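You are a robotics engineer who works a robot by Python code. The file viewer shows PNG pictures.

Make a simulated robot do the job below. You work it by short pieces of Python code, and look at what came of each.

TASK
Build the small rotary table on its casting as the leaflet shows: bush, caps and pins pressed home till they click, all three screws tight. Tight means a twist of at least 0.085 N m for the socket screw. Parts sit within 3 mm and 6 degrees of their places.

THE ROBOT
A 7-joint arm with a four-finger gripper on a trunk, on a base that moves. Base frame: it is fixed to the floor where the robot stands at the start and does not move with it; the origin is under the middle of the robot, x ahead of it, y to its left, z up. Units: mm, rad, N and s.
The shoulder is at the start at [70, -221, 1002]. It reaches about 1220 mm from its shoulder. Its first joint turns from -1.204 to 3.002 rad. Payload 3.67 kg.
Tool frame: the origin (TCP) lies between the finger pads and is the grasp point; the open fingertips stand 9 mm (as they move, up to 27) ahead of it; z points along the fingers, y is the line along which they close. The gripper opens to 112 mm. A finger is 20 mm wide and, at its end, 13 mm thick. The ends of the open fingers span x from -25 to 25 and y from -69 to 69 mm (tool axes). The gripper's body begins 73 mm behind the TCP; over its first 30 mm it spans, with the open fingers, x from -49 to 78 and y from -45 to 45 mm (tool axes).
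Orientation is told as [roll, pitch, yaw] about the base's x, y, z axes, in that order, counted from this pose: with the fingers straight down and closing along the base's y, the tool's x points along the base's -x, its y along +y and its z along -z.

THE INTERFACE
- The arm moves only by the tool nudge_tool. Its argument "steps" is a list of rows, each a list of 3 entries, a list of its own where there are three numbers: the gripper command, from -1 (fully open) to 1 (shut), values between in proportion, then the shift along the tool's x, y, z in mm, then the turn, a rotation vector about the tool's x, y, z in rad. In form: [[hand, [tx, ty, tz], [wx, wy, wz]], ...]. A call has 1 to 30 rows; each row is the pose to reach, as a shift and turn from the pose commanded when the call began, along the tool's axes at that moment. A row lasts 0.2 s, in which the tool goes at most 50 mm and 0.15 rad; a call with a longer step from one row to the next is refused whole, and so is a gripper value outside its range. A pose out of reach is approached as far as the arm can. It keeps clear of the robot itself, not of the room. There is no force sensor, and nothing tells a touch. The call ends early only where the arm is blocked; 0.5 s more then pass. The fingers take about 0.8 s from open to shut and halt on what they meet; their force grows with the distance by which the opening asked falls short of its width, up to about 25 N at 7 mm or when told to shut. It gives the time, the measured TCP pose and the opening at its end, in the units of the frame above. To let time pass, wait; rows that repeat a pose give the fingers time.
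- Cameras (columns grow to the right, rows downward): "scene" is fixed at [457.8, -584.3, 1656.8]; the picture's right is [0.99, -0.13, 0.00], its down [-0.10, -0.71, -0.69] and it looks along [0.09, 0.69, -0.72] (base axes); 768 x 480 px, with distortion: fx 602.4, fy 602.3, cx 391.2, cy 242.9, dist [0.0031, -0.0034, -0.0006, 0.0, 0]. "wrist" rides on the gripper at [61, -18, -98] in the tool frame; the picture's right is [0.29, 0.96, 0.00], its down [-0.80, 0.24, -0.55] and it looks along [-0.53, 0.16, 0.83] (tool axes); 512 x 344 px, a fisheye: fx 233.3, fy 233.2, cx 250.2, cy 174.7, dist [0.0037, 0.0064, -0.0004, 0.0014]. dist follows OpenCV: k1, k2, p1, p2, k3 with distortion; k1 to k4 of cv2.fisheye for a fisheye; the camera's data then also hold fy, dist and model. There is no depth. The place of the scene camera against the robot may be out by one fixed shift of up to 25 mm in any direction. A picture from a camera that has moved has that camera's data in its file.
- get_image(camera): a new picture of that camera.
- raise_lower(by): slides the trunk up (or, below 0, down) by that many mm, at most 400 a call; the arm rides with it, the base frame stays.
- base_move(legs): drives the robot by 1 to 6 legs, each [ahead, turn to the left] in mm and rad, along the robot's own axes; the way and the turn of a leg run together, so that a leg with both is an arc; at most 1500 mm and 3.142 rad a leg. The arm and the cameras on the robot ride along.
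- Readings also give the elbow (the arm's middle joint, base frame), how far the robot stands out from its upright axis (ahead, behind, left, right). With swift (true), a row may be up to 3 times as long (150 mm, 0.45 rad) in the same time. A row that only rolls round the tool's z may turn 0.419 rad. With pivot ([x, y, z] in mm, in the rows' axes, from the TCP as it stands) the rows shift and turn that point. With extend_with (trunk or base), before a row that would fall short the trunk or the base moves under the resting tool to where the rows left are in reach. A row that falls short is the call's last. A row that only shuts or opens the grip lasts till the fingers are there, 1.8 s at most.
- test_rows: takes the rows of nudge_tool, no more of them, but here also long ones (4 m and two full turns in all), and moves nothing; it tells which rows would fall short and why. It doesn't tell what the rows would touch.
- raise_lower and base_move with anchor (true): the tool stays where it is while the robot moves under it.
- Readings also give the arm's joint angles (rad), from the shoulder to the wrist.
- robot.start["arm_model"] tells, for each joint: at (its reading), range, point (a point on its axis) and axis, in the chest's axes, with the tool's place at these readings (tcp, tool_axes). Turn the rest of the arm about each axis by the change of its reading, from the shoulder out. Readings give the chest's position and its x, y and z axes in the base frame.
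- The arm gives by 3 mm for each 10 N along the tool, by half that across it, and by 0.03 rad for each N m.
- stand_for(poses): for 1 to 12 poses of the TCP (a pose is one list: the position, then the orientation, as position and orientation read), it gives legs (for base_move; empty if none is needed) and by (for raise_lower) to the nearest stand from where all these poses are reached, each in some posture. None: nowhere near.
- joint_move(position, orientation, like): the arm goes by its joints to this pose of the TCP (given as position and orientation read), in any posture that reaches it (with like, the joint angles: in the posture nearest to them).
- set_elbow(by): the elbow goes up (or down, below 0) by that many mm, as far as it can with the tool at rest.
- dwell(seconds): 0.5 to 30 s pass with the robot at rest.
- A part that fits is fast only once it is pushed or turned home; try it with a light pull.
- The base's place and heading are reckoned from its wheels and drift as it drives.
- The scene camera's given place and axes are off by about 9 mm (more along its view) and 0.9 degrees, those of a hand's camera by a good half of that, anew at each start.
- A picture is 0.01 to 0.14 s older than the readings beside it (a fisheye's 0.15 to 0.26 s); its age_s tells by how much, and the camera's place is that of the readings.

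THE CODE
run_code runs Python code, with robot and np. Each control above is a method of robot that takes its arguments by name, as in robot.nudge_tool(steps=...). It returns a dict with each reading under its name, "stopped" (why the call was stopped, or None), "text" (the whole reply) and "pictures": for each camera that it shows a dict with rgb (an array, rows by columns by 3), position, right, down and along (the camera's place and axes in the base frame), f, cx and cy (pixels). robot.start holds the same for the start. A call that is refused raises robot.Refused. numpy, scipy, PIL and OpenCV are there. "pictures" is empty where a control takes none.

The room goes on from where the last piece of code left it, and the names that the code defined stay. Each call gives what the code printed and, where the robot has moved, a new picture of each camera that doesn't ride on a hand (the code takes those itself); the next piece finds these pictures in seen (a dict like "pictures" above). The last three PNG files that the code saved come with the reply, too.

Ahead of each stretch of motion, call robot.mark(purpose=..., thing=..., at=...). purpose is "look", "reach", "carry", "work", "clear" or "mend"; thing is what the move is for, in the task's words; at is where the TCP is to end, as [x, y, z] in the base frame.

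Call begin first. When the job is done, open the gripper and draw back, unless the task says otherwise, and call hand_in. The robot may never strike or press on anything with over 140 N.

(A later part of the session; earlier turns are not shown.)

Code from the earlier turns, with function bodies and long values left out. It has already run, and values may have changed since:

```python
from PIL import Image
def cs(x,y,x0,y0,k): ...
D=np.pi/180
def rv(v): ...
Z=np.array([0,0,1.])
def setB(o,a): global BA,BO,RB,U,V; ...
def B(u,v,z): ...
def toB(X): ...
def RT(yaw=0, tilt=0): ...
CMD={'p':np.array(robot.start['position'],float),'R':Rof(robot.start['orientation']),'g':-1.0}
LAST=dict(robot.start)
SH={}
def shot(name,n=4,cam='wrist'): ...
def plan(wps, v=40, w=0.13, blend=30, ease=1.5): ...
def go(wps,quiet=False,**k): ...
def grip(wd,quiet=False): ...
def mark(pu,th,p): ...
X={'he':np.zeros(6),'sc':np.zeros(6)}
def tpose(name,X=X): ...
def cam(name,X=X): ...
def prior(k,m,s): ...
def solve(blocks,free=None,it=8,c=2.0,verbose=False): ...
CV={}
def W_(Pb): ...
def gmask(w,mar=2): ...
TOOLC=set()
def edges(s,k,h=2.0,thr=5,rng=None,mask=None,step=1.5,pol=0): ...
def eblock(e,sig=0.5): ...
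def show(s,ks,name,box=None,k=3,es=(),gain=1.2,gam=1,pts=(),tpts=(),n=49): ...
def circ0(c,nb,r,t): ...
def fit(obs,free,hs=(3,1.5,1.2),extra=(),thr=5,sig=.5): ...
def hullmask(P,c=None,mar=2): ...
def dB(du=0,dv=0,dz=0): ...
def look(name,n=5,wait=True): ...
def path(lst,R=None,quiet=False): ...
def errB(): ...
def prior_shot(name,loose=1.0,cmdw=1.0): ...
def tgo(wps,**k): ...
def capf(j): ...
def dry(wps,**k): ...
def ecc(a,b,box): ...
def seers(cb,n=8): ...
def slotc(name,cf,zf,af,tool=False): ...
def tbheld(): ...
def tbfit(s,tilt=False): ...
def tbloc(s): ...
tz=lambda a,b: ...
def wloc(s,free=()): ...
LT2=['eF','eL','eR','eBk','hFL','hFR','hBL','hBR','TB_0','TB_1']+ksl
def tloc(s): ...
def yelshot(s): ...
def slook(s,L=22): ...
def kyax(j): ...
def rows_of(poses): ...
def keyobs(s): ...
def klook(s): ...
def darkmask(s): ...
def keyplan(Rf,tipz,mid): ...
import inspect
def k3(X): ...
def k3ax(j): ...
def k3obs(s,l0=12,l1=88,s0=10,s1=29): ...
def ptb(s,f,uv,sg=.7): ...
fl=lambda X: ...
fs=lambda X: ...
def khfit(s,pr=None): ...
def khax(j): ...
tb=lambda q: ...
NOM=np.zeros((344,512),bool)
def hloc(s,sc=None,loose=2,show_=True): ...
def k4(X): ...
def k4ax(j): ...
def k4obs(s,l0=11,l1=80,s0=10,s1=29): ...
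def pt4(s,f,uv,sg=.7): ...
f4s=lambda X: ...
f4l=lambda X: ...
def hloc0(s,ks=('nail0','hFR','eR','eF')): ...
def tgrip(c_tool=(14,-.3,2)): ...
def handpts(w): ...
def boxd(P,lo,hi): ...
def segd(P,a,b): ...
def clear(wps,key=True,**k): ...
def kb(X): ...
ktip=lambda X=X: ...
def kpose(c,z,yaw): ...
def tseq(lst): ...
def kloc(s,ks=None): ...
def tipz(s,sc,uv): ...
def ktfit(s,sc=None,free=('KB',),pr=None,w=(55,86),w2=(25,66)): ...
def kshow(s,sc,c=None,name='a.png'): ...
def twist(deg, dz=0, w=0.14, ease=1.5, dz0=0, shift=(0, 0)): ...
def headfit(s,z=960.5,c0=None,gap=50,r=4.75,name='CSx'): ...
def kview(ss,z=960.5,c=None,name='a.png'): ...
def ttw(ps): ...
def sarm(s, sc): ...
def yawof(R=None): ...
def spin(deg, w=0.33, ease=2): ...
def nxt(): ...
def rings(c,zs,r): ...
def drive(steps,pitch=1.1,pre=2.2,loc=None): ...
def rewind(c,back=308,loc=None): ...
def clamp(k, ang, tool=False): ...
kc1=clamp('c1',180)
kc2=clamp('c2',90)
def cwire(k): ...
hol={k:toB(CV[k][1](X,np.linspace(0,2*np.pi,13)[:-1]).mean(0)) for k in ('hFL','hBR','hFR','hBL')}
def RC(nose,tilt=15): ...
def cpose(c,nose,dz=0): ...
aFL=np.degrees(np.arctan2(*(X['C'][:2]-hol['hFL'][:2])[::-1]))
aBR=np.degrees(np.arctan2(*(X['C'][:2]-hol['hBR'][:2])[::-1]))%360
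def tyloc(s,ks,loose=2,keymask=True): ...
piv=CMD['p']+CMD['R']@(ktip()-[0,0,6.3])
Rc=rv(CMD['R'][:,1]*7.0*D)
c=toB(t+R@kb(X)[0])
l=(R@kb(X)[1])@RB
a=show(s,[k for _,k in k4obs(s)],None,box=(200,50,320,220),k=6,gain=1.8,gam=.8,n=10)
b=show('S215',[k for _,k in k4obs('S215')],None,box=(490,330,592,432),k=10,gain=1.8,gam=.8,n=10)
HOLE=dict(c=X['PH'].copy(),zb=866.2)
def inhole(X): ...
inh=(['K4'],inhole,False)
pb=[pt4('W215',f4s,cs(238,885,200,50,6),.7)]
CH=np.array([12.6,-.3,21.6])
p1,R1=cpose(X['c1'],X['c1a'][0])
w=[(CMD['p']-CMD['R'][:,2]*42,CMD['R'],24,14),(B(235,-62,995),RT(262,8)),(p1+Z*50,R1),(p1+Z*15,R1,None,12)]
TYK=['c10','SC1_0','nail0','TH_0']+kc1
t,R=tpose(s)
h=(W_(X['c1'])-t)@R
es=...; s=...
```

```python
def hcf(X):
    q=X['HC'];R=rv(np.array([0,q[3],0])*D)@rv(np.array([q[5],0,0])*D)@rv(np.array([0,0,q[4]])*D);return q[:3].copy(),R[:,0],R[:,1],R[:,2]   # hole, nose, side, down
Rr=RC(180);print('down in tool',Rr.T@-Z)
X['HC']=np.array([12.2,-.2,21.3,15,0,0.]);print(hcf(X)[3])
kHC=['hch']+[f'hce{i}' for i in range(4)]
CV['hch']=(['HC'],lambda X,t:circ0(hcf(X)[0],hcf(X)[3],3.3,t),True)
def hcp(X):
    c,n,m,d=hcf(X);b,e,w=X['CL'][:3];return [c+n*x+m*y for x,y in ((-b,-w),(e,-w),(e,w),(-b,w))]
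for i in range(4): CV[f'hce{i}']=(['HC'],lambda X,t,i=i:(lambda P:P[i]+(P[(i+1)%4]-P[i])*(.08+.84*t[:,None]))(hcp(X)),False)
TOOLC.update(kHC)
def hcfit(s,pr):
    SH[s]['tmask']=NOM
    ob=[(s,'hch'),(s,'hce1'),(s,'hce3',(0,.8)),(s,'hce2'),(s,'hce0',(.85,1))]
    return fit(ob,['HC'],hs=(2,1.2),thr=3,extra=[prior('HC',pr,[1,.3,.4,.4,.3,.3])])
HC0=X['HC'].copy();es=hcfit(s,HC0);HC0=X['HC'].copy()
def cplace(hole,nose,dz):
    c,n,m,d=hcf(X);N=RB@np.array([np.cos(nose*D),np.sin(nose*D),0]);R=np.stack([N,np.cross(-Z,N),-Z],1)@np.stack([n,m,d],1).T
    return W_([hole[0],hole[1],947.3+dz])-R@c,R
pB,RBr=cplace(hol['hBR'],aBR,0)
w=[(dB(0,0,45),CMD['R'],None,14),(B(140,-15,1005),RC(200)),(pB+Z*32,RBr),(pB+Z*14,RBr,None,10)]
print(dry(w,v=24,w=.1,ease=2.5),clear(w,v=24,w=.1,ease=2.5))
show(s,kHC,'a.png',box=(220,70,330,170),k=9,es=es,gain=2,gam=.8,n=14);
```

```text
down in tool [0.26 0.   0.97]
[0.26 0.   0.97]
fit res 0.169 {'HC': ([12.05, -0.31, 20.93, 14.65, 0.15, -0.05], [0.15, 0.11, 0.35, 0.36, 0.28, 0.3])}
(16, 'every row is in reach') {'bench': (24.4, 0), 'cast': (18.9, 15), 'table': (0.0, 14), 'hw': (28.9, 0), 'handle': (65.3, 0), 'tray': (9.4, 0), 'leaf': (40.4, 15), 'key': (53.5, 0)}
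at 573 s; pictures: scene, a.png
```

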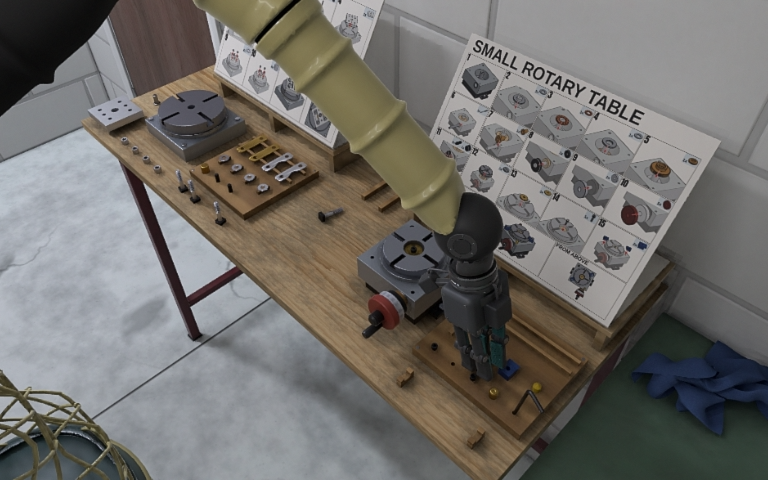

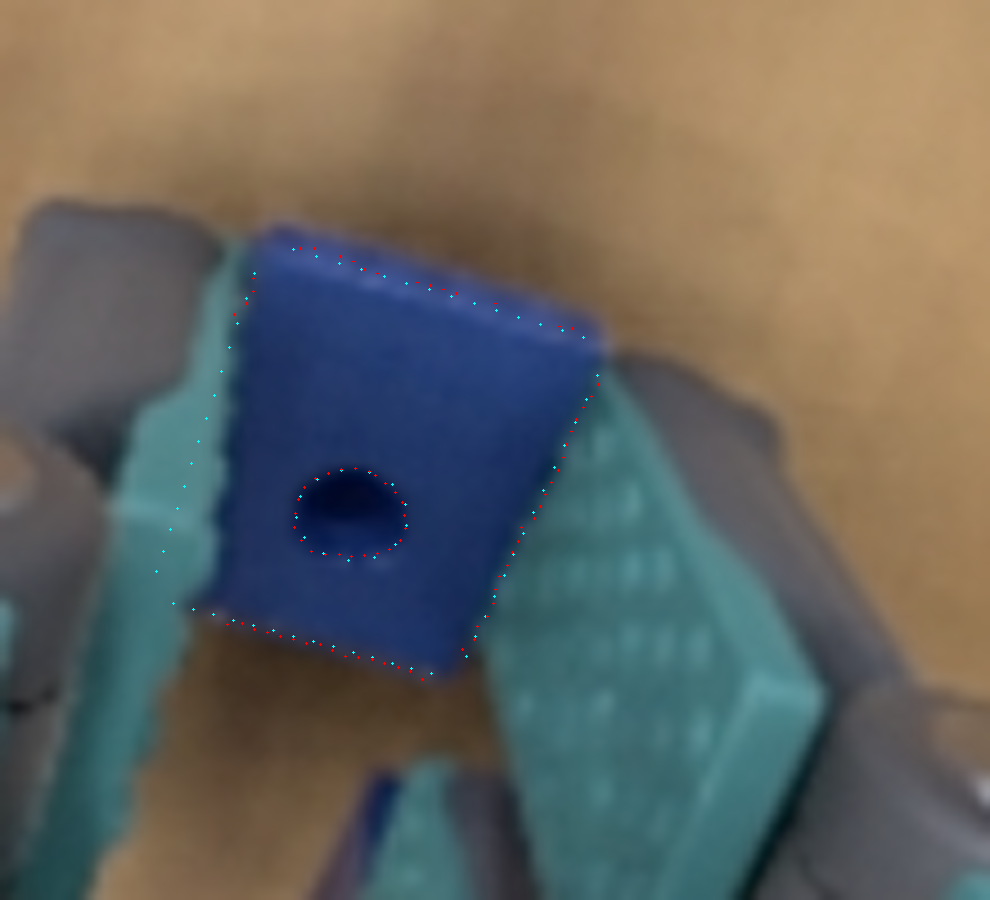

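```python
CLEARSRC=inspect.getsource(clear).replace("Q=P[(P","rr=np.hypot(P[:,0]+.5,P[:,1]-1.4);dd['table']=min(np.hypot(np.maximum(rr-r_,0),np.maximum(P[:,2]-z_,0)).min() for r_,z_ in ((48.6,958.8),(54.6,943.8)));Q=P[(P");exec(CLEARSRC)
w=[(dB(0,0,45),CMD['R'],None,14),(B(140,-15,1005),RC(200)),(pB+Z*36,RBr),(pB+Z*17,RBr,None,9)]
print(clear(w,v=24,w=.1,ease=2.5))
mark('carry','clamp',pB)
tgo(w,v=24,w=.1,ease=2.5)
def cloc(s,hk=('hce0','hce1','hce2','hce3'),hold=None):
    SH[s]['prior']=prior_shot(s,loose=2)
    if hold is None: P=np.array(hcp(X));hold=np.vstack([P,P+hcf(X)[3]*12])
    SH[s]['hmask']=SH[s]['mask']|(hullmask(hold,mar=2) if len(hold) else False)
    for m in OCC: SH[s]['hmask']=SH[s]['hmask']|hullmask(m(),cam(s),mar=2)
    tm=hullmask(np.vstack([CV[k][1](X,np.linspace(0,6.28,60)) for k in ('TB_0','TB_2','TB_3')]),cam(s),mar=3)
    for h in (3,1.5,1.2):
        es=[e for e in [edges(s,k,h,mask=SH[s]['hmask']|tm) for k in LT2[:8]]+[edges(s,k,h) for k in LT2[8:]] if e]
        sd=solve([SH[s]['prior']]+[eblock(e) for e in es],free=['T'+s],it=5)
    print(s,'d',X['T'+s][:3]@RB,'mrad',X['T'+s][3:]@RB,'sd',sd['T'+s][:3],'res',round(np.median(np.abs(np.concatenate([eblock(e)[1](X) for e in es])))*.5,2))
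    return es
OCC=[]
def crep(s,hole,nose):
    t,R=tpose(s);c,n,m,d=hcf(X);top=toB(t+R@c);bot=toB(t+R@(c+d*12));N=(R@n)@RB
    print('top',top,'bottom',bot,'off',bot[:2]-hole[:2],'heading err %.2f'%((np.degrees(np.arctan2(N[1],N[0]))-nose+180)%360-180),'down',(R@d)@RB);return bot
s=nxt();look(s);es2=hcfit(s,HC0);es=cloc(s);crep(s,hol['hBR'],aBR)
show(s,LT2+kHC,'a.png',box=(100,0,440,240),k=4,es=es+es2,gain=1.6,gam=.8,n=20);
```

```text
{'bench': (24.5, 0), 'cast': (21.9, 15), 'table': (6.4, 14), 'hw': (29.0, 0), 'handle': (65.4, 0), 'tray': (9.5, 0), 'leaf': (41.8, 15), 'key': (53.5, 0)}
t 576.0 cmd [ 50.65  53.39 987.6 ] err [-1.6   1.64  0.1 ] mrad [1. 5. 0.] open 20.1 q [ 2.33  0.15 -0.52  1.65 -2.78  0.5  -3.02]
fit res 0.1 {'HC': ([12.08, -0.31, 21.04, 14.71, 0.19, -0.03], [0.13, 0.11, 0.34, 0.32, 0.27, 0.29])}
W219 d [ 0.43 -0.05 -0.22] mrad [ 5.55  8.62 -1.98] sd [0.05 0.05 0.08] res 0.22
top [ 46.62  48.73 963.99] bottom [ 46.52  48.79 951.99] off [0.11 0.14] heading err -0.16 down [-0.01  0.   -1.  ]
at 577 s; pictures: scene, a.png
```

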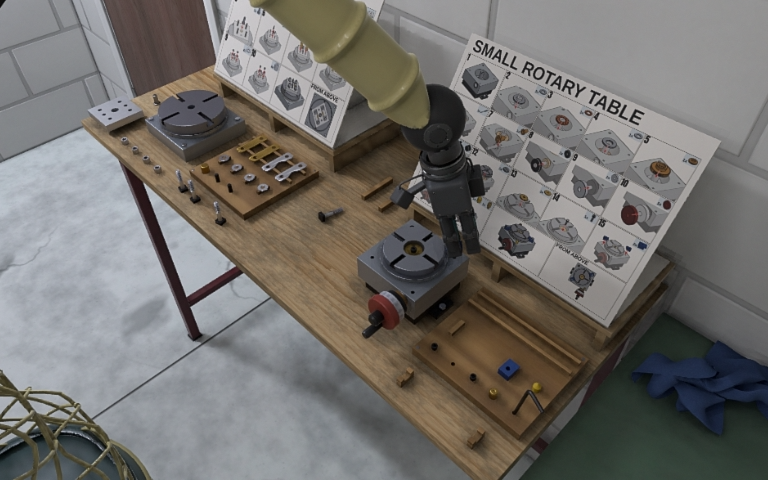

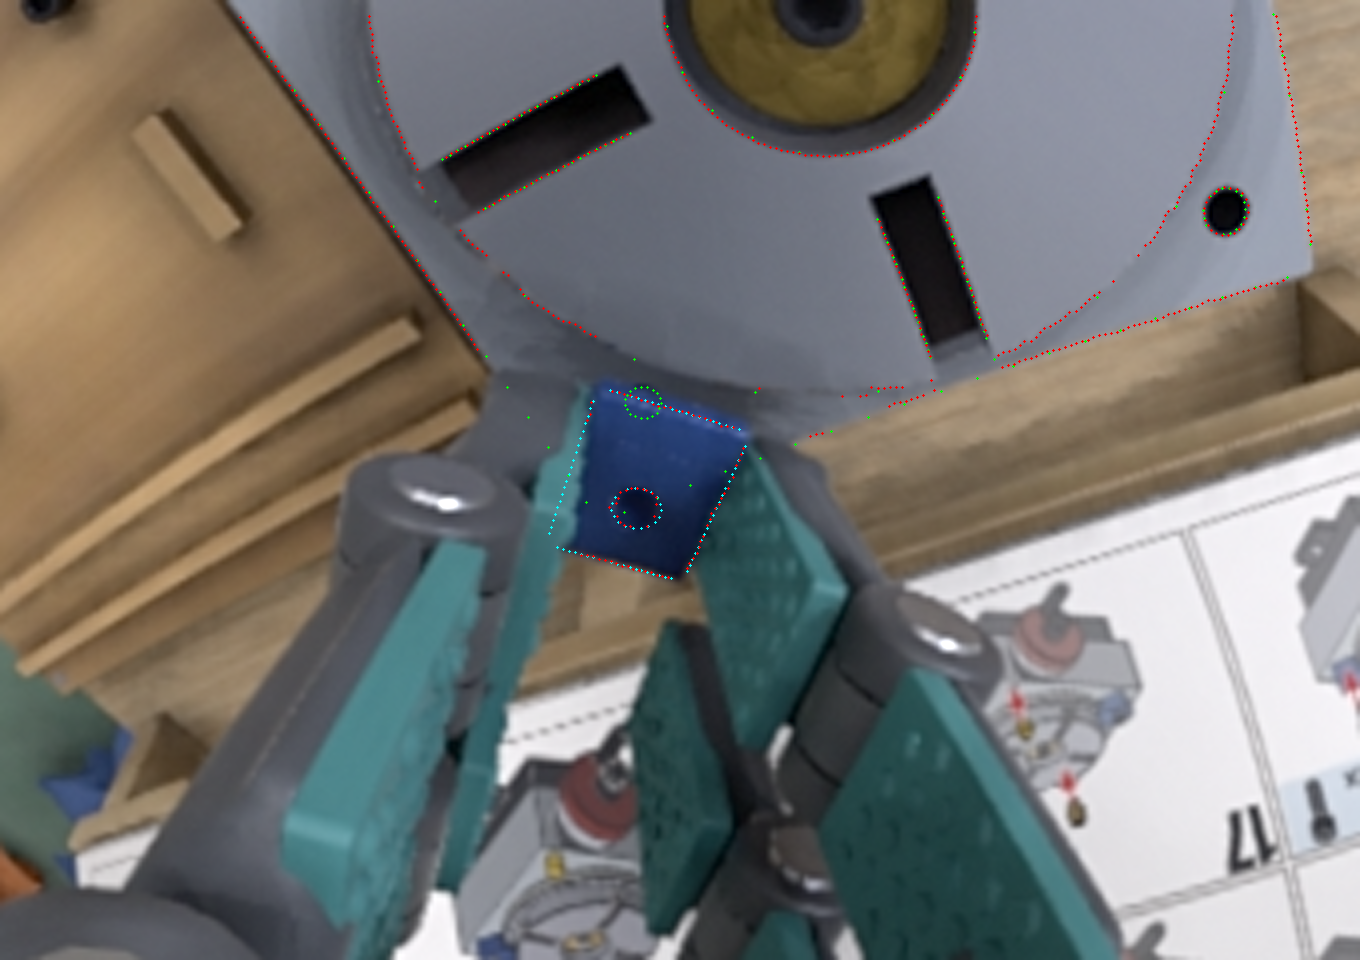

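```python
tgo([(dB(-.1,-.1,-14.7),None,None,4)],ease=2)
s=nxt();look(s);es2=hcfit(s,HC0);es=cloc(s);bot=crep(s,hol['hBR'],aBR)
show(s,LT2+kHC,'a.png',box=(180,30,360,180),k=6,es=es+es2,gain=1.6,gam=.8,n=20);
```

```text
t 578.0 cmd [ 50.55  53.29 972.9 ] err [0.34 1.82 0.5 ] mrad [ 0.  4. -0.] open 20.1 q [ 2.31  0.16 -0.51  1.65 -2.77  0.47 -3.02]
fit res 0.149 {'HC': ([12.0, -0.28, 21.09, 14.65, 0.21, 0.02], [0.18, 0.11, 0.36, 0.39, 0.28, 0.3])}
W220 d [ 0.15  0.03 -0.58] mrad [ 1.59  6.99 -1.45] sd [0.03 0.04 0.08] res 0.21
top [ 46.32  48.69 948.91] bottom [ 46.25  48.7  936.91] off [-0.15  0.06] heading err -0.14 down [-0.01  0.   -1.  ]
at 579 s; pictures: scene, a.png
```

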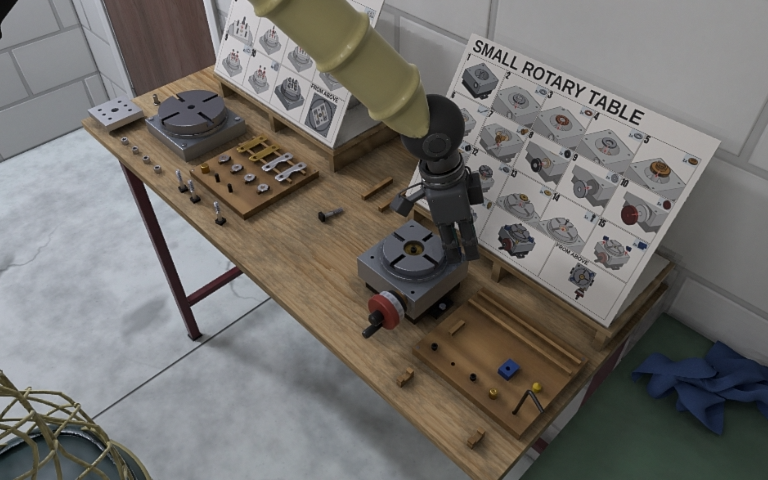

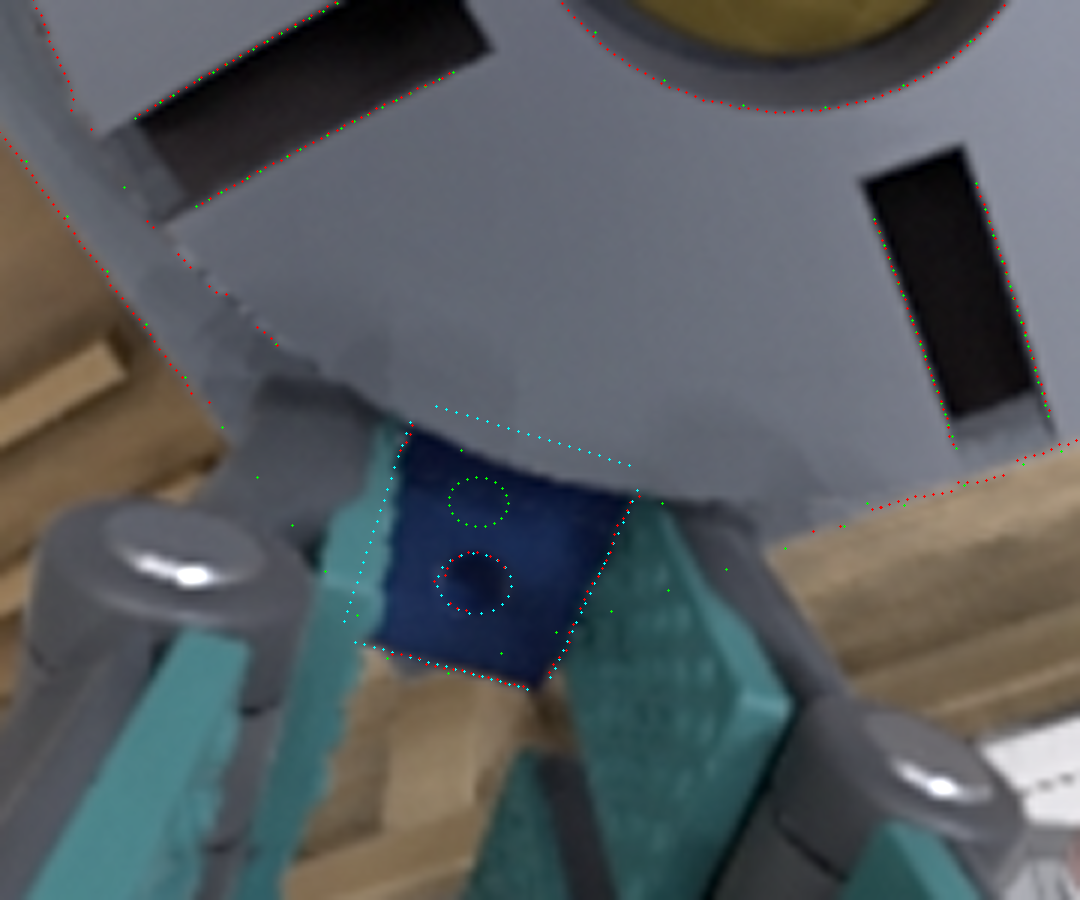

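```python
path([(.1,0,-1.2),(.1,0,-2.4)])
s=nxt();look(s);es2=hcfit(s,HC0);es=cloc(s);bot=crep(s,hol['hBR'],aBR)
```

```text
t 579.0 cmd [ 50.65  53.29 970.5 ] err [0.32 1.76 2.4 ] mrad [ 1.  3. -0.] open 20.1 q [ 2.31  0.16 -0.51  1.65 -2.77  0.47 -3.02]
fit res 0.135 {'HC': ([12.03, -0.29, 21.07, 14.68, 0.21, 0.01], [0.18, 0.11, 0.36, 0.39, 0.28, 0.3])}
W221 d [-0.16 -0.31  1.71] mrad [ 1.43  5.97 -1.08] sd [0.03 0.04 0.09] res 0.2
top [ 46.12  48.32 948.8 ] bottom [ 46.06  48.32 936.8 ] off [-0.35 -0.32] heading err -0.13 down [-0.01  0.   -1.  ]
at 580 s; pictures: scene
```

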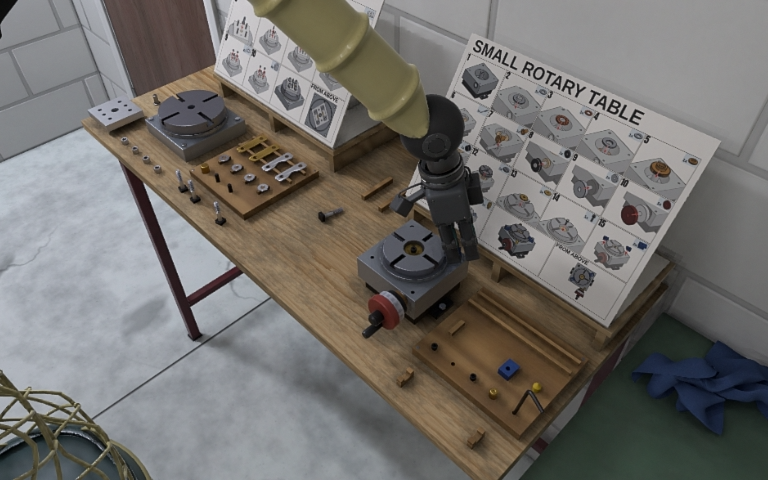

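```python
X['CL'][4]=13.3
path([(.1,.1,1.4),(.15,.15,2.0)])
s=nxt();look(s);es2=hcfit(s,HC0);es=cloc(s);bot=crep(s,hol['hBR'],aBR)
if np.linalg.norm(bot[:2]-hol['hBR'][:2])<.3:
    mark('clear','clamp',dB(0,0,40));grip(27)
    s=nxt();look(s);es=cloc(s)
    X['c1']=np.r_[hol['hBR'][:2],948.65];X['c1a']=np.array([aBR])
    es2=fit([(s,'c10'),(s,'c1e3',(0,1)),(s,'c1e0',(0,.4)),(s,'c1e2',(.6,1))],['c1','c1a'],hs=(2,1.2),thr=3,extra=[prior('c1',X['c1'],[2,2,.1])]);print(X['c1'][:2]-hol['hBR'][:2],X['c1a']-aBR)
    show(s,LT2+kc1+['c10'],'a.png',box=(180,30,360,180),k=6,es=es+es2,gain=2,gam=.8,n=20);
```

```text
t 580.1 cmd [ 50.8   53.44 972.5 ] err [0.38 1.71 0.5 ] mrad [ 0.  4. -0.] open 20.1 q [ 2.31  0.16 -0.51  1.65 -2.77  0.48 -3.02]
fit res 0.139 {'HC': ([12.02, -0.24, 21.09, 14.64, 0.18, 0.01], [0.18, 0.11, 0.36, 0.39, 0.28, 0.3])}
W222 d [ 0.23 -0.21 -0.  ] mrad [ 2.06  6.82 -1.45] sd [0.03 0.04 0.08] res 0.22
top [ 46.61  48.63 949.08] bottom [ 46.54  48.65 937.08] off [0.14 0.01] heading err -0.11 down [-0.01  0.   -1.  ]
t 581.4 cmd [ 50.8   53.44 972.5 ] err [-0.49  1.24 -0.2 ] mrad [-1.  5. -0.] open 26.5 q [ 2.31  0.16 -0.51  1.65 -2.77  0.48 -3.02]
W223 d [-0.26  0.34 -0.21] mrad [-0.3   7.82 -1.83] sd [0.03 0.04 0.09] res 0.21
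Traceback (most recent call last):
  File "code263", line 8, in <module>
    es2=fit([(s,'c10'),(s,'c1e3',(0,1)),(s,'c1e0',(0,.4)),(s,'c1e2',(.6,1))],['c1','c1a'],hs=(2,1.2),thr=3,extra=[prior('c1',X['c1'],[2,2,.1])]);print(X['c1'][:2]-hol['hBR'][:2],X['c1a']-aBR)
  File "code22", line 63, in fit
    print('fit res',round(np.median(np.abs(np.concatenate([eblock(e,sig)[1](X) for e in es])))*sig,3),{k:(np.round(X[k],2).tolist(),np.round(sd[k],2).tolist()) for k in sd})
                                           ~~~~~~~~~~~~~~^^^^^^^^^^^^^^^^^^^^^^^^^^^^^^^^^^^
ValueError: need at least one array to concatenate
at 582 s; pictures: scene
```

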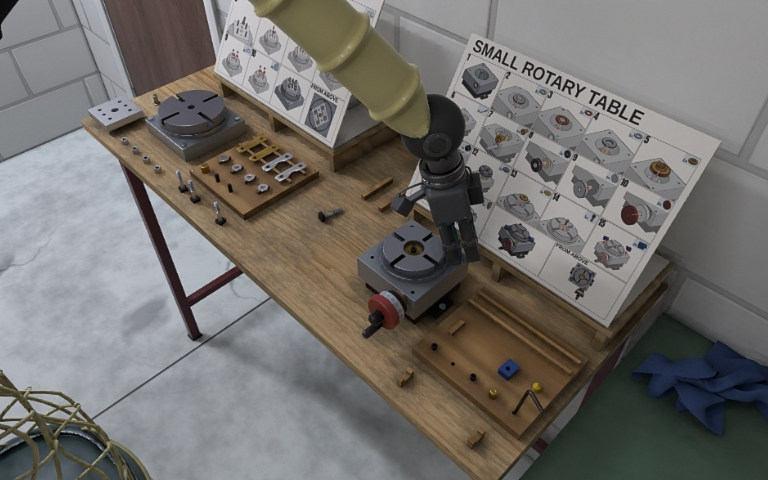

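```python
def cmeas(s,k,hole,nose,obs=None):
    hm=SH[s].get('hmask');SH[s]['hmask']=gmask(SH[s]['open'],0)
    es=fit(obs or [(s,k+'0'),(s,k+'e3',(0,1)),(s,k+'e0',(0,.4)),(s,k+'e2',(.6,1))],[k,k+'a'],hs=(2,1.2),thr=3,extra=[prior(k,[*hole[:2],948.65],[2,2,.1])]);print('off',X[k][:2]-hole[:2],'heading',X[k+'a']-nose);SH[s]['hmask']=hm;return es
es2=cmeas(s,'c1',hol['hBR'],aBR)
show(s,LT2+kc1+['c10'],'a.png',box=(220,70,330,170),k=9,es=es+es2,gain=2.4,gam=.8,n=20);
```

```text
fit res 0.113 {'c1': ([46.63, 48.66, 948.64], [0.11, 0.12, 0.1]), 'c1a': ([224.89], [0.98])}
off [0.23 0.02] heading [-0.13]
at 582 s; pictures: a.png
```

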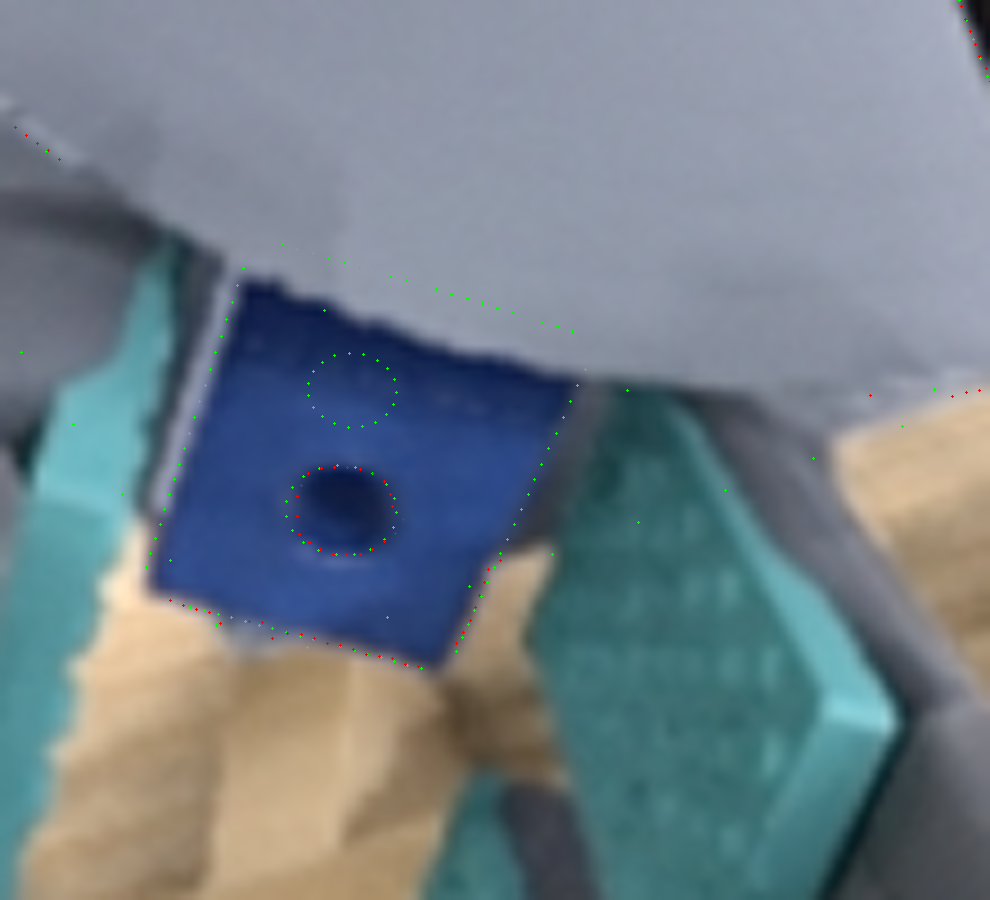

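```python
def cbox(k):
    return lambda:(lambda P:np.vstack([P,P-Z*13.3]))(cwire(k)[[0,5,6,11]])
OCC=[cbox('c1')]
CH=np.array([12.4,-.3,21.3])
p2,R2=cpose(X['c2'],X['c2a'][0]);p2=p2+RB@np.array([.5,-1.1,.3])
w=[(dB(0,0,32),CMD['R'],None,12),(B(130,20,1008),RC(165),24),(p2+Z*55,R2),(p2+Z*15,R2,None,12)]
k=dict(v=32,w=.145,ease=2);print(dry(w,**k),clear(w,**k))
mark('reach','clamp',p2)
tgo(w,**k)
s=nxt();look(s);TYK=['c20','PT_0','SC3_0','TH_0']+kc2
es=tyloc(s,TYK,keymask=False);t,R=tpose(s);h=(W_(X['c2'])+Z*15-t)@R;print('hole in tool',h)
show(s,TYK,'a.png',box=(110,0,390,260),k=4,es=es,gain=1.6,gam=.8,n=14);
```

```text
(24, 'every row is in reach') {'bench': (34.7, 23), 'cast': (7.7, 0), 'table': (2.7, 0), 'hw': (75.8, 7), 'handle': (131.6, 0), 'tray': (19.7, 23), 'leaf': (26.4, 0), 'key': (26.5, 23)}
t 587.2 cmd [223.05 -36.33 927.2 ] err [-0.86  1.9  -0.9 ] mrad [2. 5. 0.] open 23.7 q [ 1.83  0.18 -1.09  1.28 -2.25  1.27 -1.09]
W224 tcp [223.03 -35.3  926.18] d [-0.02  1.02 -1.02] mrad [-0.3   1.93  2.75] sd [0.11 0.16 0.25 2.4  2.05 1.67] res 0.21514557217660527
tip [221.93 -47.87 830.79]
hole in tool [12.28 -0.72 20.59]
at 588 s; pictures: scene, a.png
```

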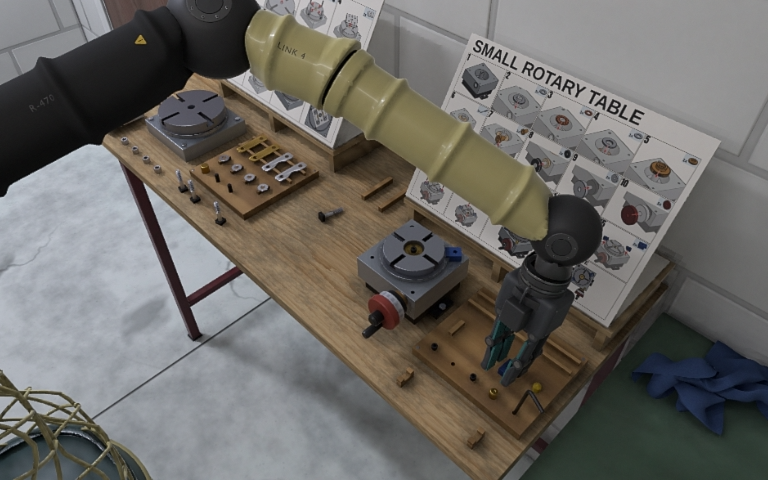

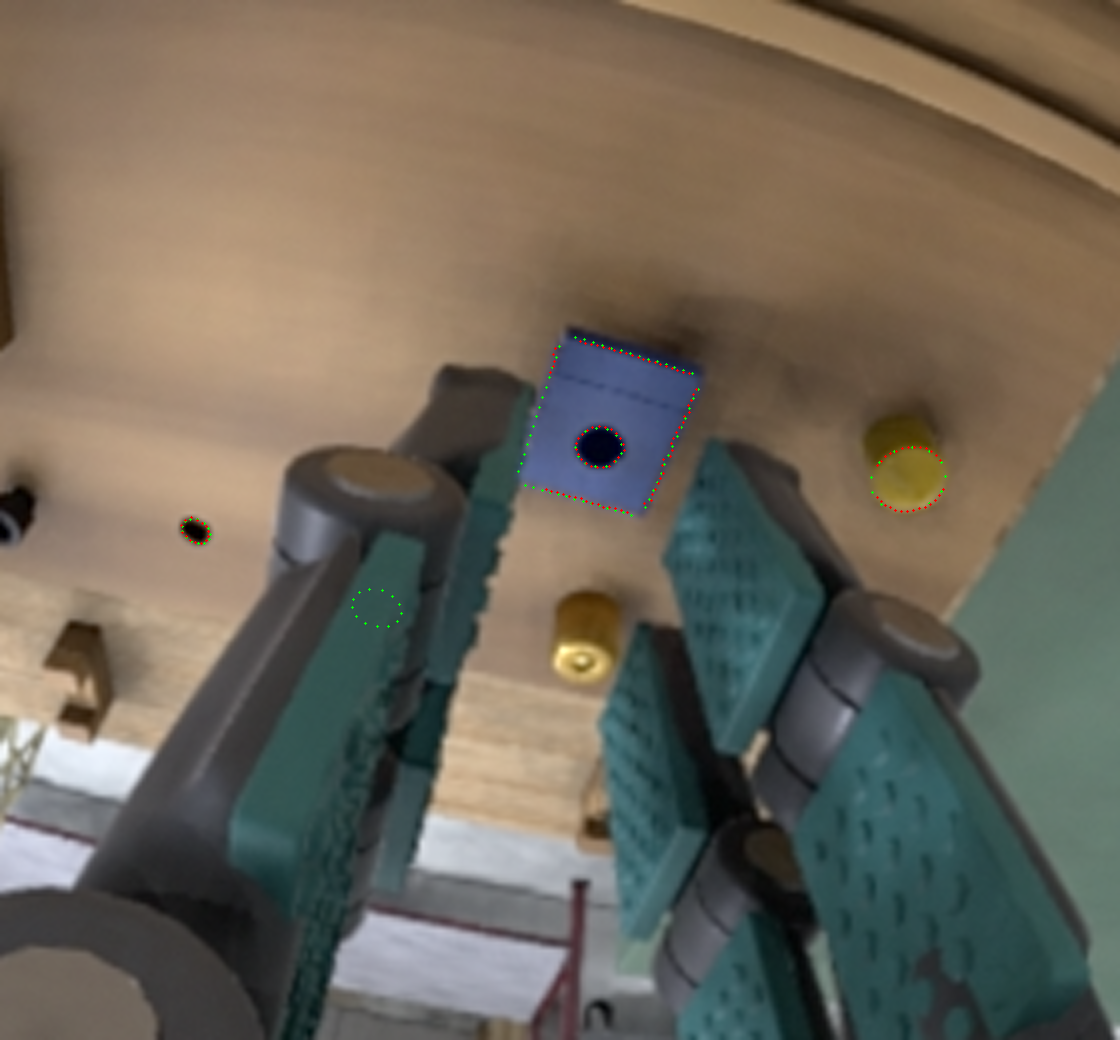

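```python
print([ (k,toB(LAST[k])) for k in LAST if 'elbow' in k])
go([(dB(-.3,0,-14.4),None,None,4)])
s=nxt();look(s);es=tyloc(s,TYK,keymask=False);t,R=tpose(s);h=(W_(X['c2'])-t)@R;print('hole in tool',h,errB())
if abs(h[1]+.3)<1.2 and abs(h[2]-CH[2])<1:
    grip(0);s=nxt();look(s);X['HC']=np.array([h[0],-.3,h[2]-.3,14.9,0,0]);HC0=X['HC'].copy();es=hcfit(s,HC0);HC0=X['HC'].copy()
    show(s,kHC,'a.png',box=(220,70,330,170),k=9,es=es,gain=2,gam=.8,n=14);
```

```text
[('elbow', array([-181.96, -163.34, 1316.5 ]))]
t 589.2 cmd [222.75 -36.33 912.8 ] err [-1.35  1.37  0.7 ] mrad [2. 5. 0.] open 23.7 q [ 1.82  0.18 -1.07  1.28 -2.25  1.26 -1.09]
W225 tcp [223.22 -35.39 912.31] d [ 0.48  0.93 -0.49] mrad [-0.78  1.36  1.87] sd [0.1  0.15 0.2  2.42 1.96 1.83] res 0.2456898160890016
tip [222.17 -48.01 816.93]
hole in tool [12.66 -0.94 21.65] [-1.21  1.39  0.9 ]
t 590.3 cmd [222.75 -36.33 912.8 ] err [-1.32  1.09  1.1 ] mrad [2. 5. 0.] open 20.0 q [ 1.82  0.18 -1.07  1.28 -2.25  1.26 -1.09]
fit res 0.199 {'HC': ([12.75, -0.34, 22.03, 15.42, 0.12, 0.07], [0.12, 0.09, 0.33, 0.33, 0.26, 0.29])}
at 591 s; pictures: scene, a.png
```

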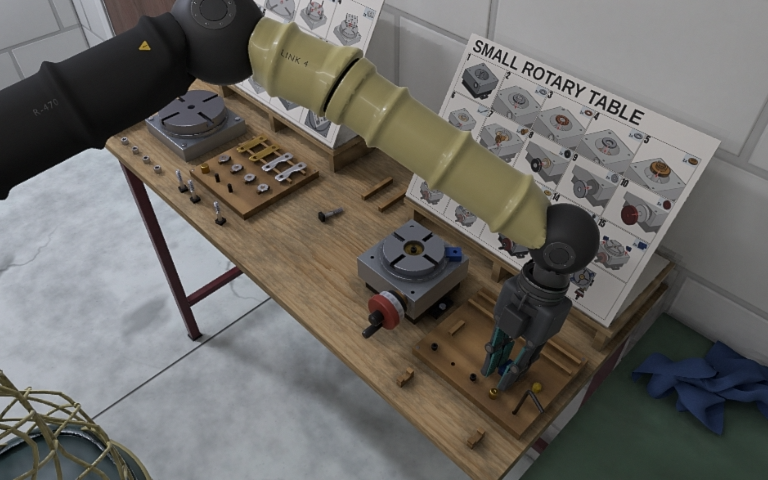

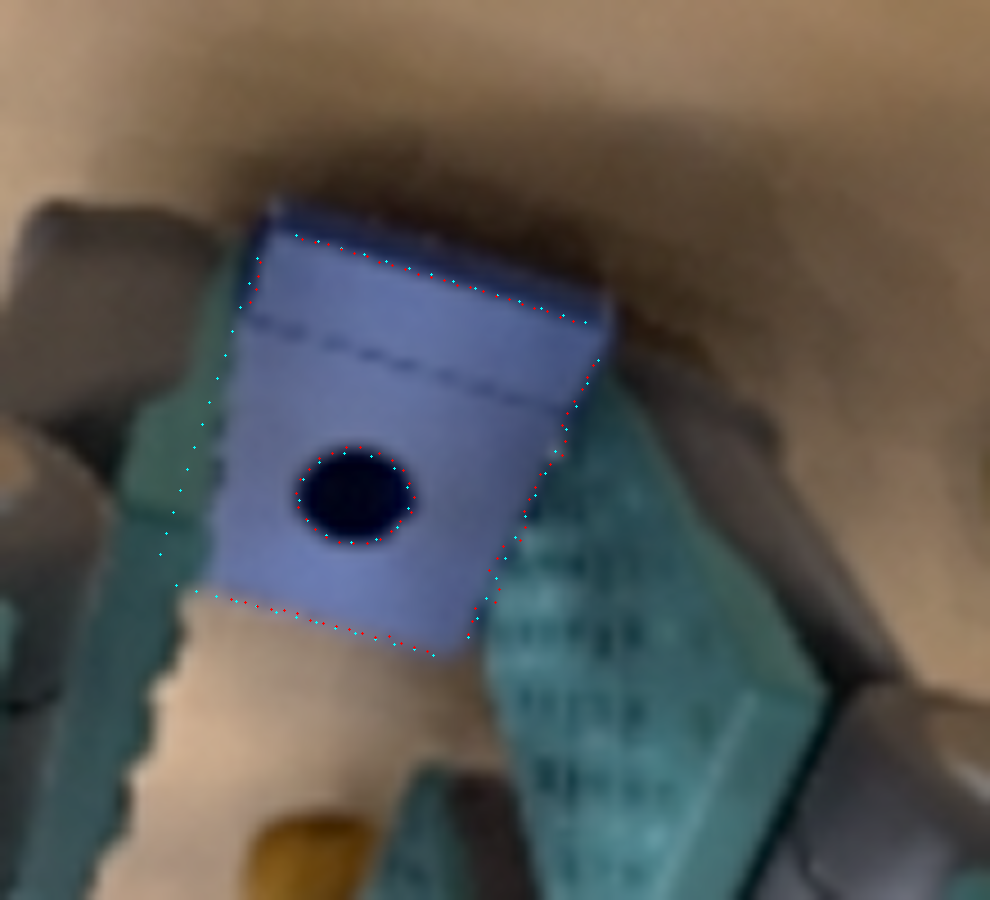

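```python
X['HC'][3]=15.1;HC0=X['HC'].copy()
pF,RFl=cplace(hol['hFL'],aFL,1.35);pF=pF+RB@np.array([0,-.6,0])
w=[(dB(0,0,50),CMD['R'],None,14),(B(140,-45,1015),RC(72)),(pF+Z*42+U*25,RFl),(pF+Z*16,RFl,None,9)]
k=dict(v=25,w=.1,ease=2.5);print(dry(w,**k),clear(w,**k));print([np.round(toB(p+R@(hcf(X)[0]+hcf(X)[3]*13.3))).tolist() for p,R,g in plan(w,**k)][-9:])
mark('carry','clamp',pF)
w=[(dB(0,0,50),CMD['R'],None,14),(B(140,-45,1015),RC(72)),(pF+Z*44,RFl),(pF+Z*16,RFl,None,9)]
tgo(w,**k)
s=nxt();look(s);es2=hcfit(s,HC0);es=cloc(s);bot=crep(s,hol['hFL'],aFL)
show(s,LT2+kHC,'a.png',box=(100,0,440,240),k=4,es=es+es2,gain=1.6,gam=.8,n=20);
```

```text
(21, 'every row is in reach') {'bench': (24.9, 0), 'cast': (23.4, 20), 'table': (6.5, 18), 'hw': (36.3, 16), 'handle': (87.6, 20), 'tray': (9.9, 0), 'leaf': (61.3, 0), 'key': (37.1, 0)}
[[40.0, -43.0, 977.0], [16.0, -44.0, 977.0], [-8.0, -46.0, 977.0], [-24.0, -46.0, 973.0], [-31.0, -46.0, 968.0], [-37.0, -46.0, 962.0], [-43.0, -46.0, 956.0], [-47.0, -46.0, 953.0], [-48.0, -46.0, 951.0]]
t 595.5 cmd [-52.2  -51.29 989.24] err [-0.71 -0.31  0.06] mrad [-3.  1.  3.] open 20.0 q [ 1.97 -0.28 -1.08  1.74 -2.03  1.41 -0.4 ]
fit res 0.244 {'HC': ([12.82, -0.32, 22.16, 15.68, -0.06, 0.07], [0.14, 0.1, 0.34, 0.34, 0.27, 0.29])}
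W227 d [ 0.91 -0.6   0.9 ] mrad [0.   4.29 2.3 ] sd [0.05 0.05 0.08] res 0.19
top [-46.97 -46.98 965.39] bottom [-46.93 -46.9  953.39] off [ 0.86 -1.08] heading err 0.31 down [ 0.    0.01 -1.  ]
at 596 s; pictures: scene, a.png
```

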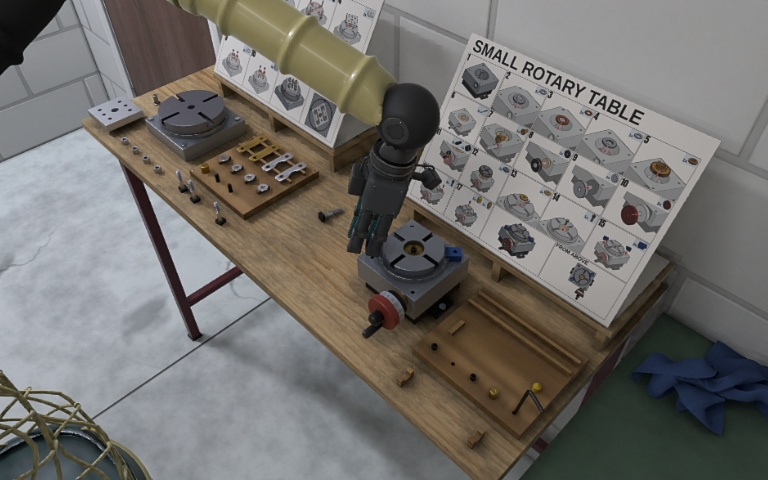

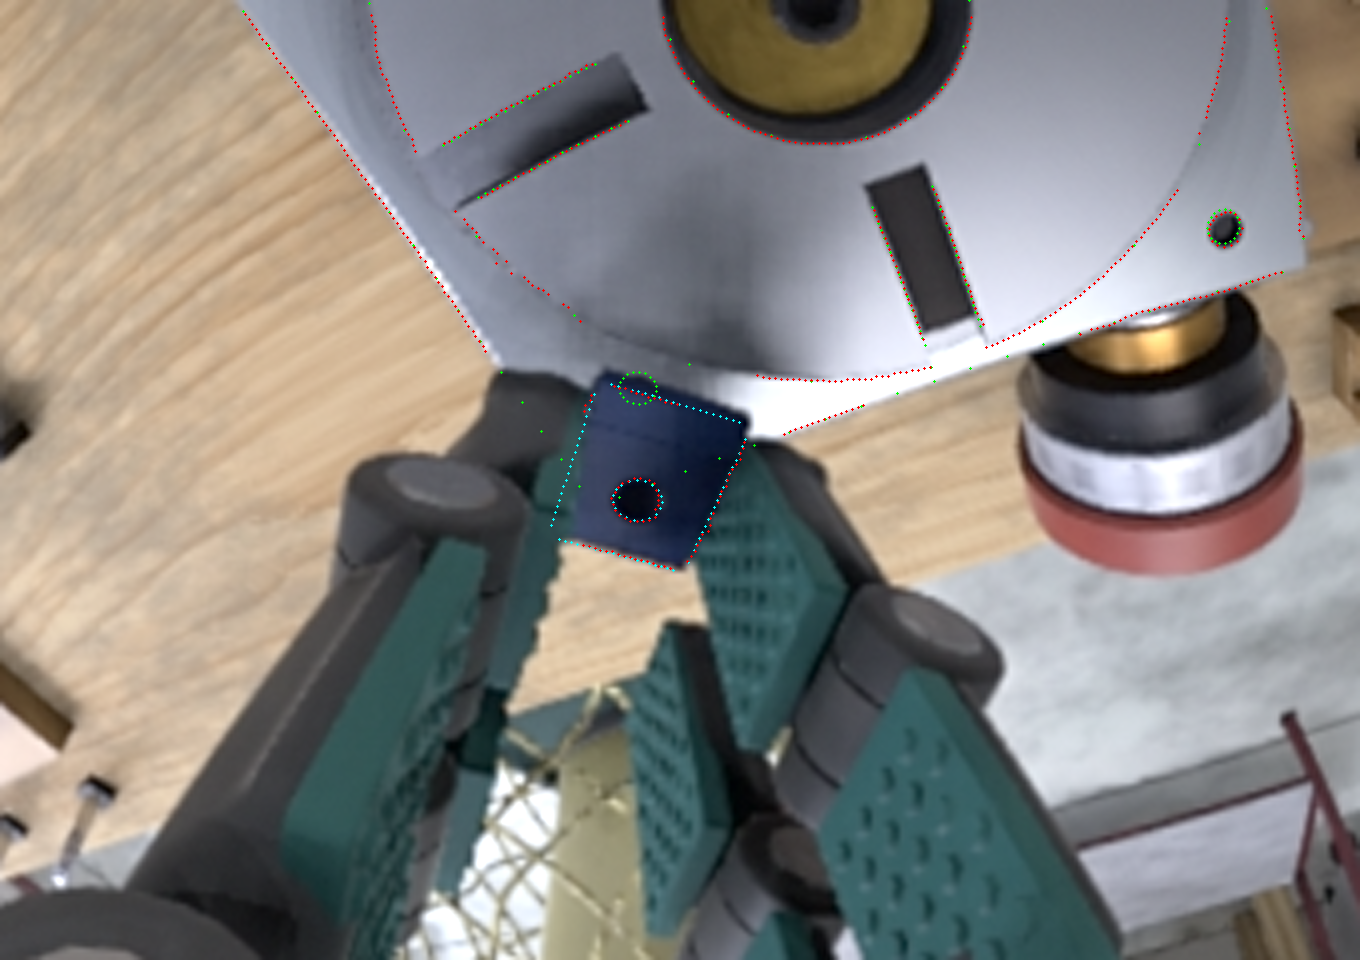

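```python
d=hol['hFL'][:2]-bot[:2]
tgo([(dB(*(d*.85),-4),None,None,3),(dB(*(d*.85),-15.0),None,None,4)],ease=2)
s=nxt();look(s);es2=hcfit(s,HC0);es=cloc(s);bot=crep(s,hol['hFL'],aFL)
```

```text
t 597.8 cmd [-52.93 -50.37 974.24] err [-1.15  1.33  0.06] mrad [-3.  1.  4.] open 20.0 q [ 1.95 -0.28 -1.07  1.74 -2.01  1.39 -0.4 ]
fit res 0.31 {'HC': ([12.36, -0.22, 22.77, 16.51, 0.14, -0.04], [0.12, 0.1, 0.33, 0.31, 0.26, 0.29])}
W228 d [-0.14 -0.18  1.63] mrad [1.94 5.96 1.68] sd [0.04 0.04 0.07] res 0.27
top [-49.13 -46.11 950.65] bottom [-48.98 -45.89 938.65] off [-1.19 -0.08] heading err 0.07 down [ 0.01  0.02 -1.  ]
at 598 s; pictures: scene
```

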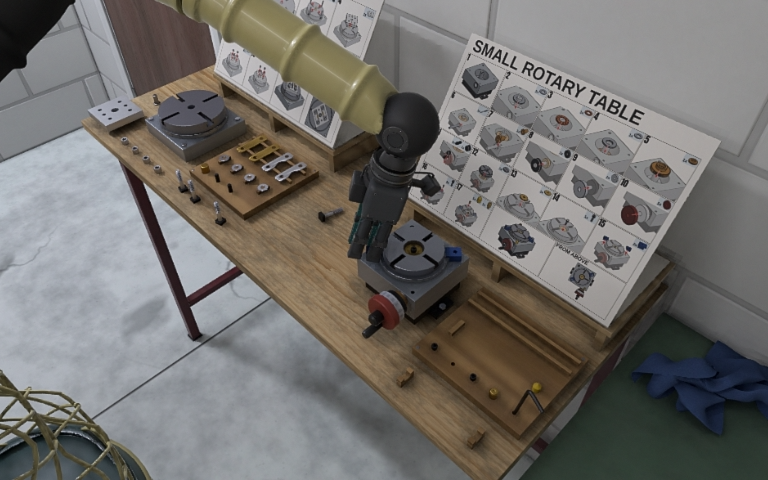

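```python
def hcfit(s,pr,nose=False):
    SH[s]['tmask']=NOM
    ob=[(s,'hch'),(s,'hce3',(0,.8)),(s,'hce2',(.3,1))]+([(s,'hce1')] if nose else [])
    return fit(ob,['HC'],hs=(2,1.2),thr=3,extra=[prior('HC',pr,[1,.3,.15,.1,.3,.1])])
HC0=np.array([12.78,-.33,22.05,15.25,0,0.]);X['HC']=HC0.copy()
es2=hcfit(s,HC0);es=cloc(s);bot=crep(s,hol['hFL'],aFL)
show(s,LT2+kHC,'a.png',box=(100,0,440,200),k=4,es=es+es2,gain=1.6,gam=.8,n=20);
```

```text
fit res 0.184 {'HC': ([12.97, -0.3, 22.04, 15.26, -0.04, -0.0], [0.09, 0.09, 0.15, 0.1, 0.29, 0.1])}
W228 d [-0.13 -0.17  1.66] mrad [1.41 6.07 1.74] sd [0.04 0.04 0.07] res 0.26
top [-48.63 -45.5  951.22] bottom [-48.67 -45.47 939.22] off [-0.88  0.34] heading err 0.26 down [-0.  0. -1.]
at 598 s; pictures: a.png
```

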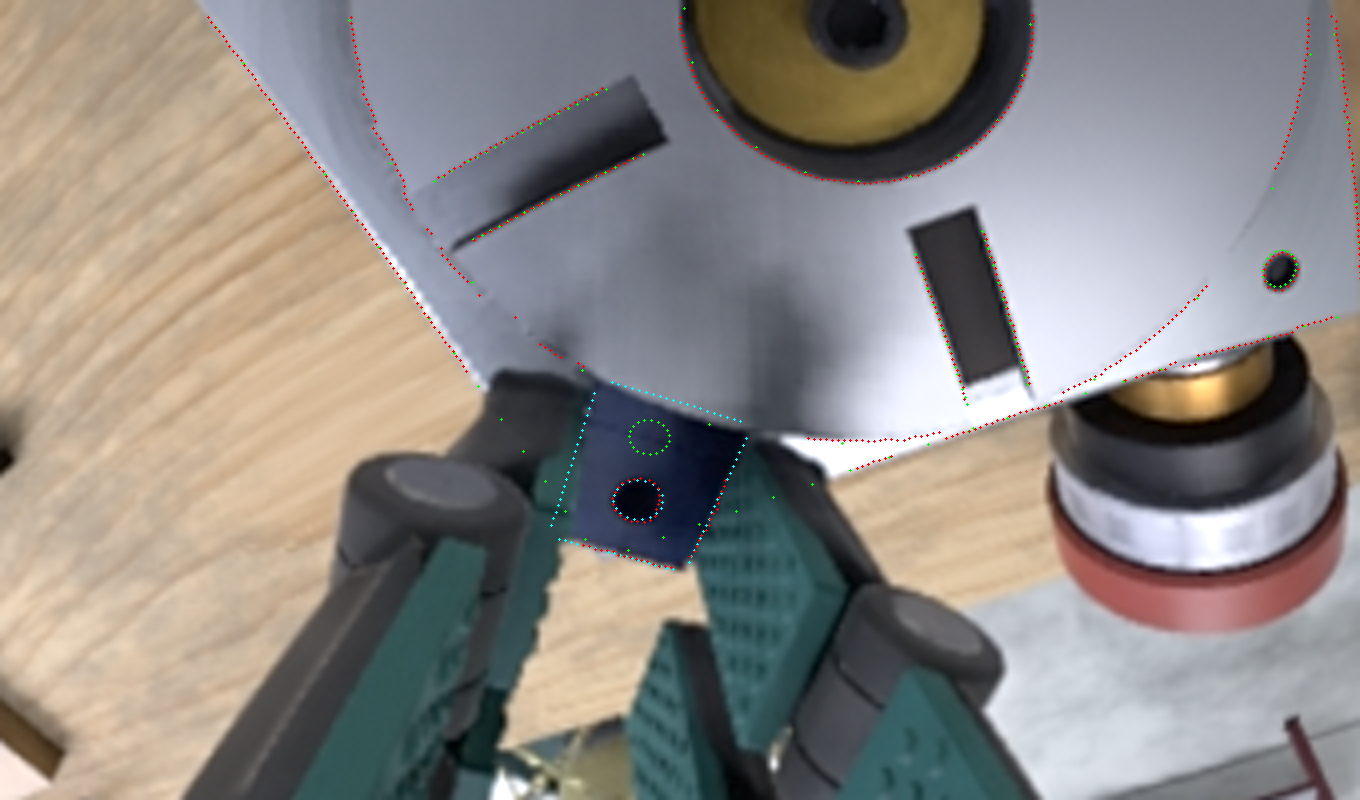

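```python
def subloc(s,ks,extra=(),sig=.5):
    tm=hullmask(np.vstack([CV[k][1](X,np.linspace(0,6.28,60)) for k in ('TB_0','TB_2','TB_3')]),cam(s),mar=3)
    for h in (2,1.2):
        es=[e for e in [edges(s,k,h,mask=SH[s]['hmask']|tm) if k in LT2[:8] else edges(s,k,h) for k in ks] if e]
        sd=solve([SH[s]['prior']]+[eblock(e,sig) for e in es]+list(extra),free=['T'+s],it=5)
    print(s,'d',X['T'+s][:3]@RB,'mrad',X['T'+s][3:]@RB,'sd',sd['T'+s][:3]);return es
for s_ in ('W227','W228'):
  for ks in (['TB_1','hFR']+LT2[10:],['TB_0','TB_1','hFR']+LT2[10:],['eF','eL','eR','hFR','TB_1'],LT2):
    subloc(s_,ks);crep(s_,hol['hFL'],aFL)
```

```text
W227 d [ 0.81 -0.96 -1.12] mrad [ 1.45 -2.01  1.92] sd [0.09 0.06 0.28]
top [-46.77 -47.2  963.48] bottom [-46.71 -47.17 951.48] off [ 1.08 -1.36] heading err 0.27 down [ 0.  0. -1.]
W227 d [ 0.9  -0.57  1.07] mrad [1.14 4.06 2.35] sd [0.08 0.07 0.14]
top [-46.83 -46.82 965.64] bottom [-46.85 -46.79 953.64] off [ 0.95 -0.98] heading err 0.30 down [-0.  0. -1.]
W227 d [ 1.22 -0.53  0.89] mrad [-3.42  7.74  4.04] sd [0.07 0.1  0.09]
top [-46.6  -46.88 965.42] bottom [-46.66 -46.91 953.42] off [ 1.13 -1.1 ] heading err 0.39 down [-0. -0. -1.]
W227 d [ 0.91 -0.62  0.89] mrad [0.78 4.2  2.12] sd [0.05 0.05 0.07]
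top [-46.82 -46.87 965.45] bottom [-46.84 -46.85 953.45] off [ 0.95 -1.04] heading err 0.28 down [-0.  0. -1.]
W228 d [-0.13 -0.58 -0.3 ] mrad [ 2.51 -1.14  1.5 ] sd [0.06 0.05 0.24]
top [-48.45 -45.88 949.29] bottom [-48.4  -45.83 937.29] off [-0.61 -0.02] heading err 0.25 down [ 0.  0. -1.]
W228 d [-0.16 -0.27  1.05] mrad [0.06 2.1  1.45] sd [0.05 0.05 0.14]
top [-48.56 -45.63 950.62] bottom [-48.55 -45.62 938.62] off [-0.76  0.19] heading err 0.25 down [ 0.  0. -1.]
W228 d [ 0.21 -0.24  1.71] mrad [-3.65 10.4   4.56] sd [0.05 0.1  0.09]
top [-48.41 -45.67 951.22] bottom [-48.51 -45.7  939.22] off [-0.71  0.11] heading err 0.42 down [-0.01 -0.   -1.  ]
W228 d [-0.13 -0.17  1.66] mrad [1.39 6.07 1.74] sd [0.04 0.04 0.07]
top [-48.63 -45.5  951.22] bottom [-48.67 -45.47 939.22] off [-0.88  0.34] heading err 0.26 down [-0.  0. -1.]
at 598 s; pictures: none, as the robot has not moved
```

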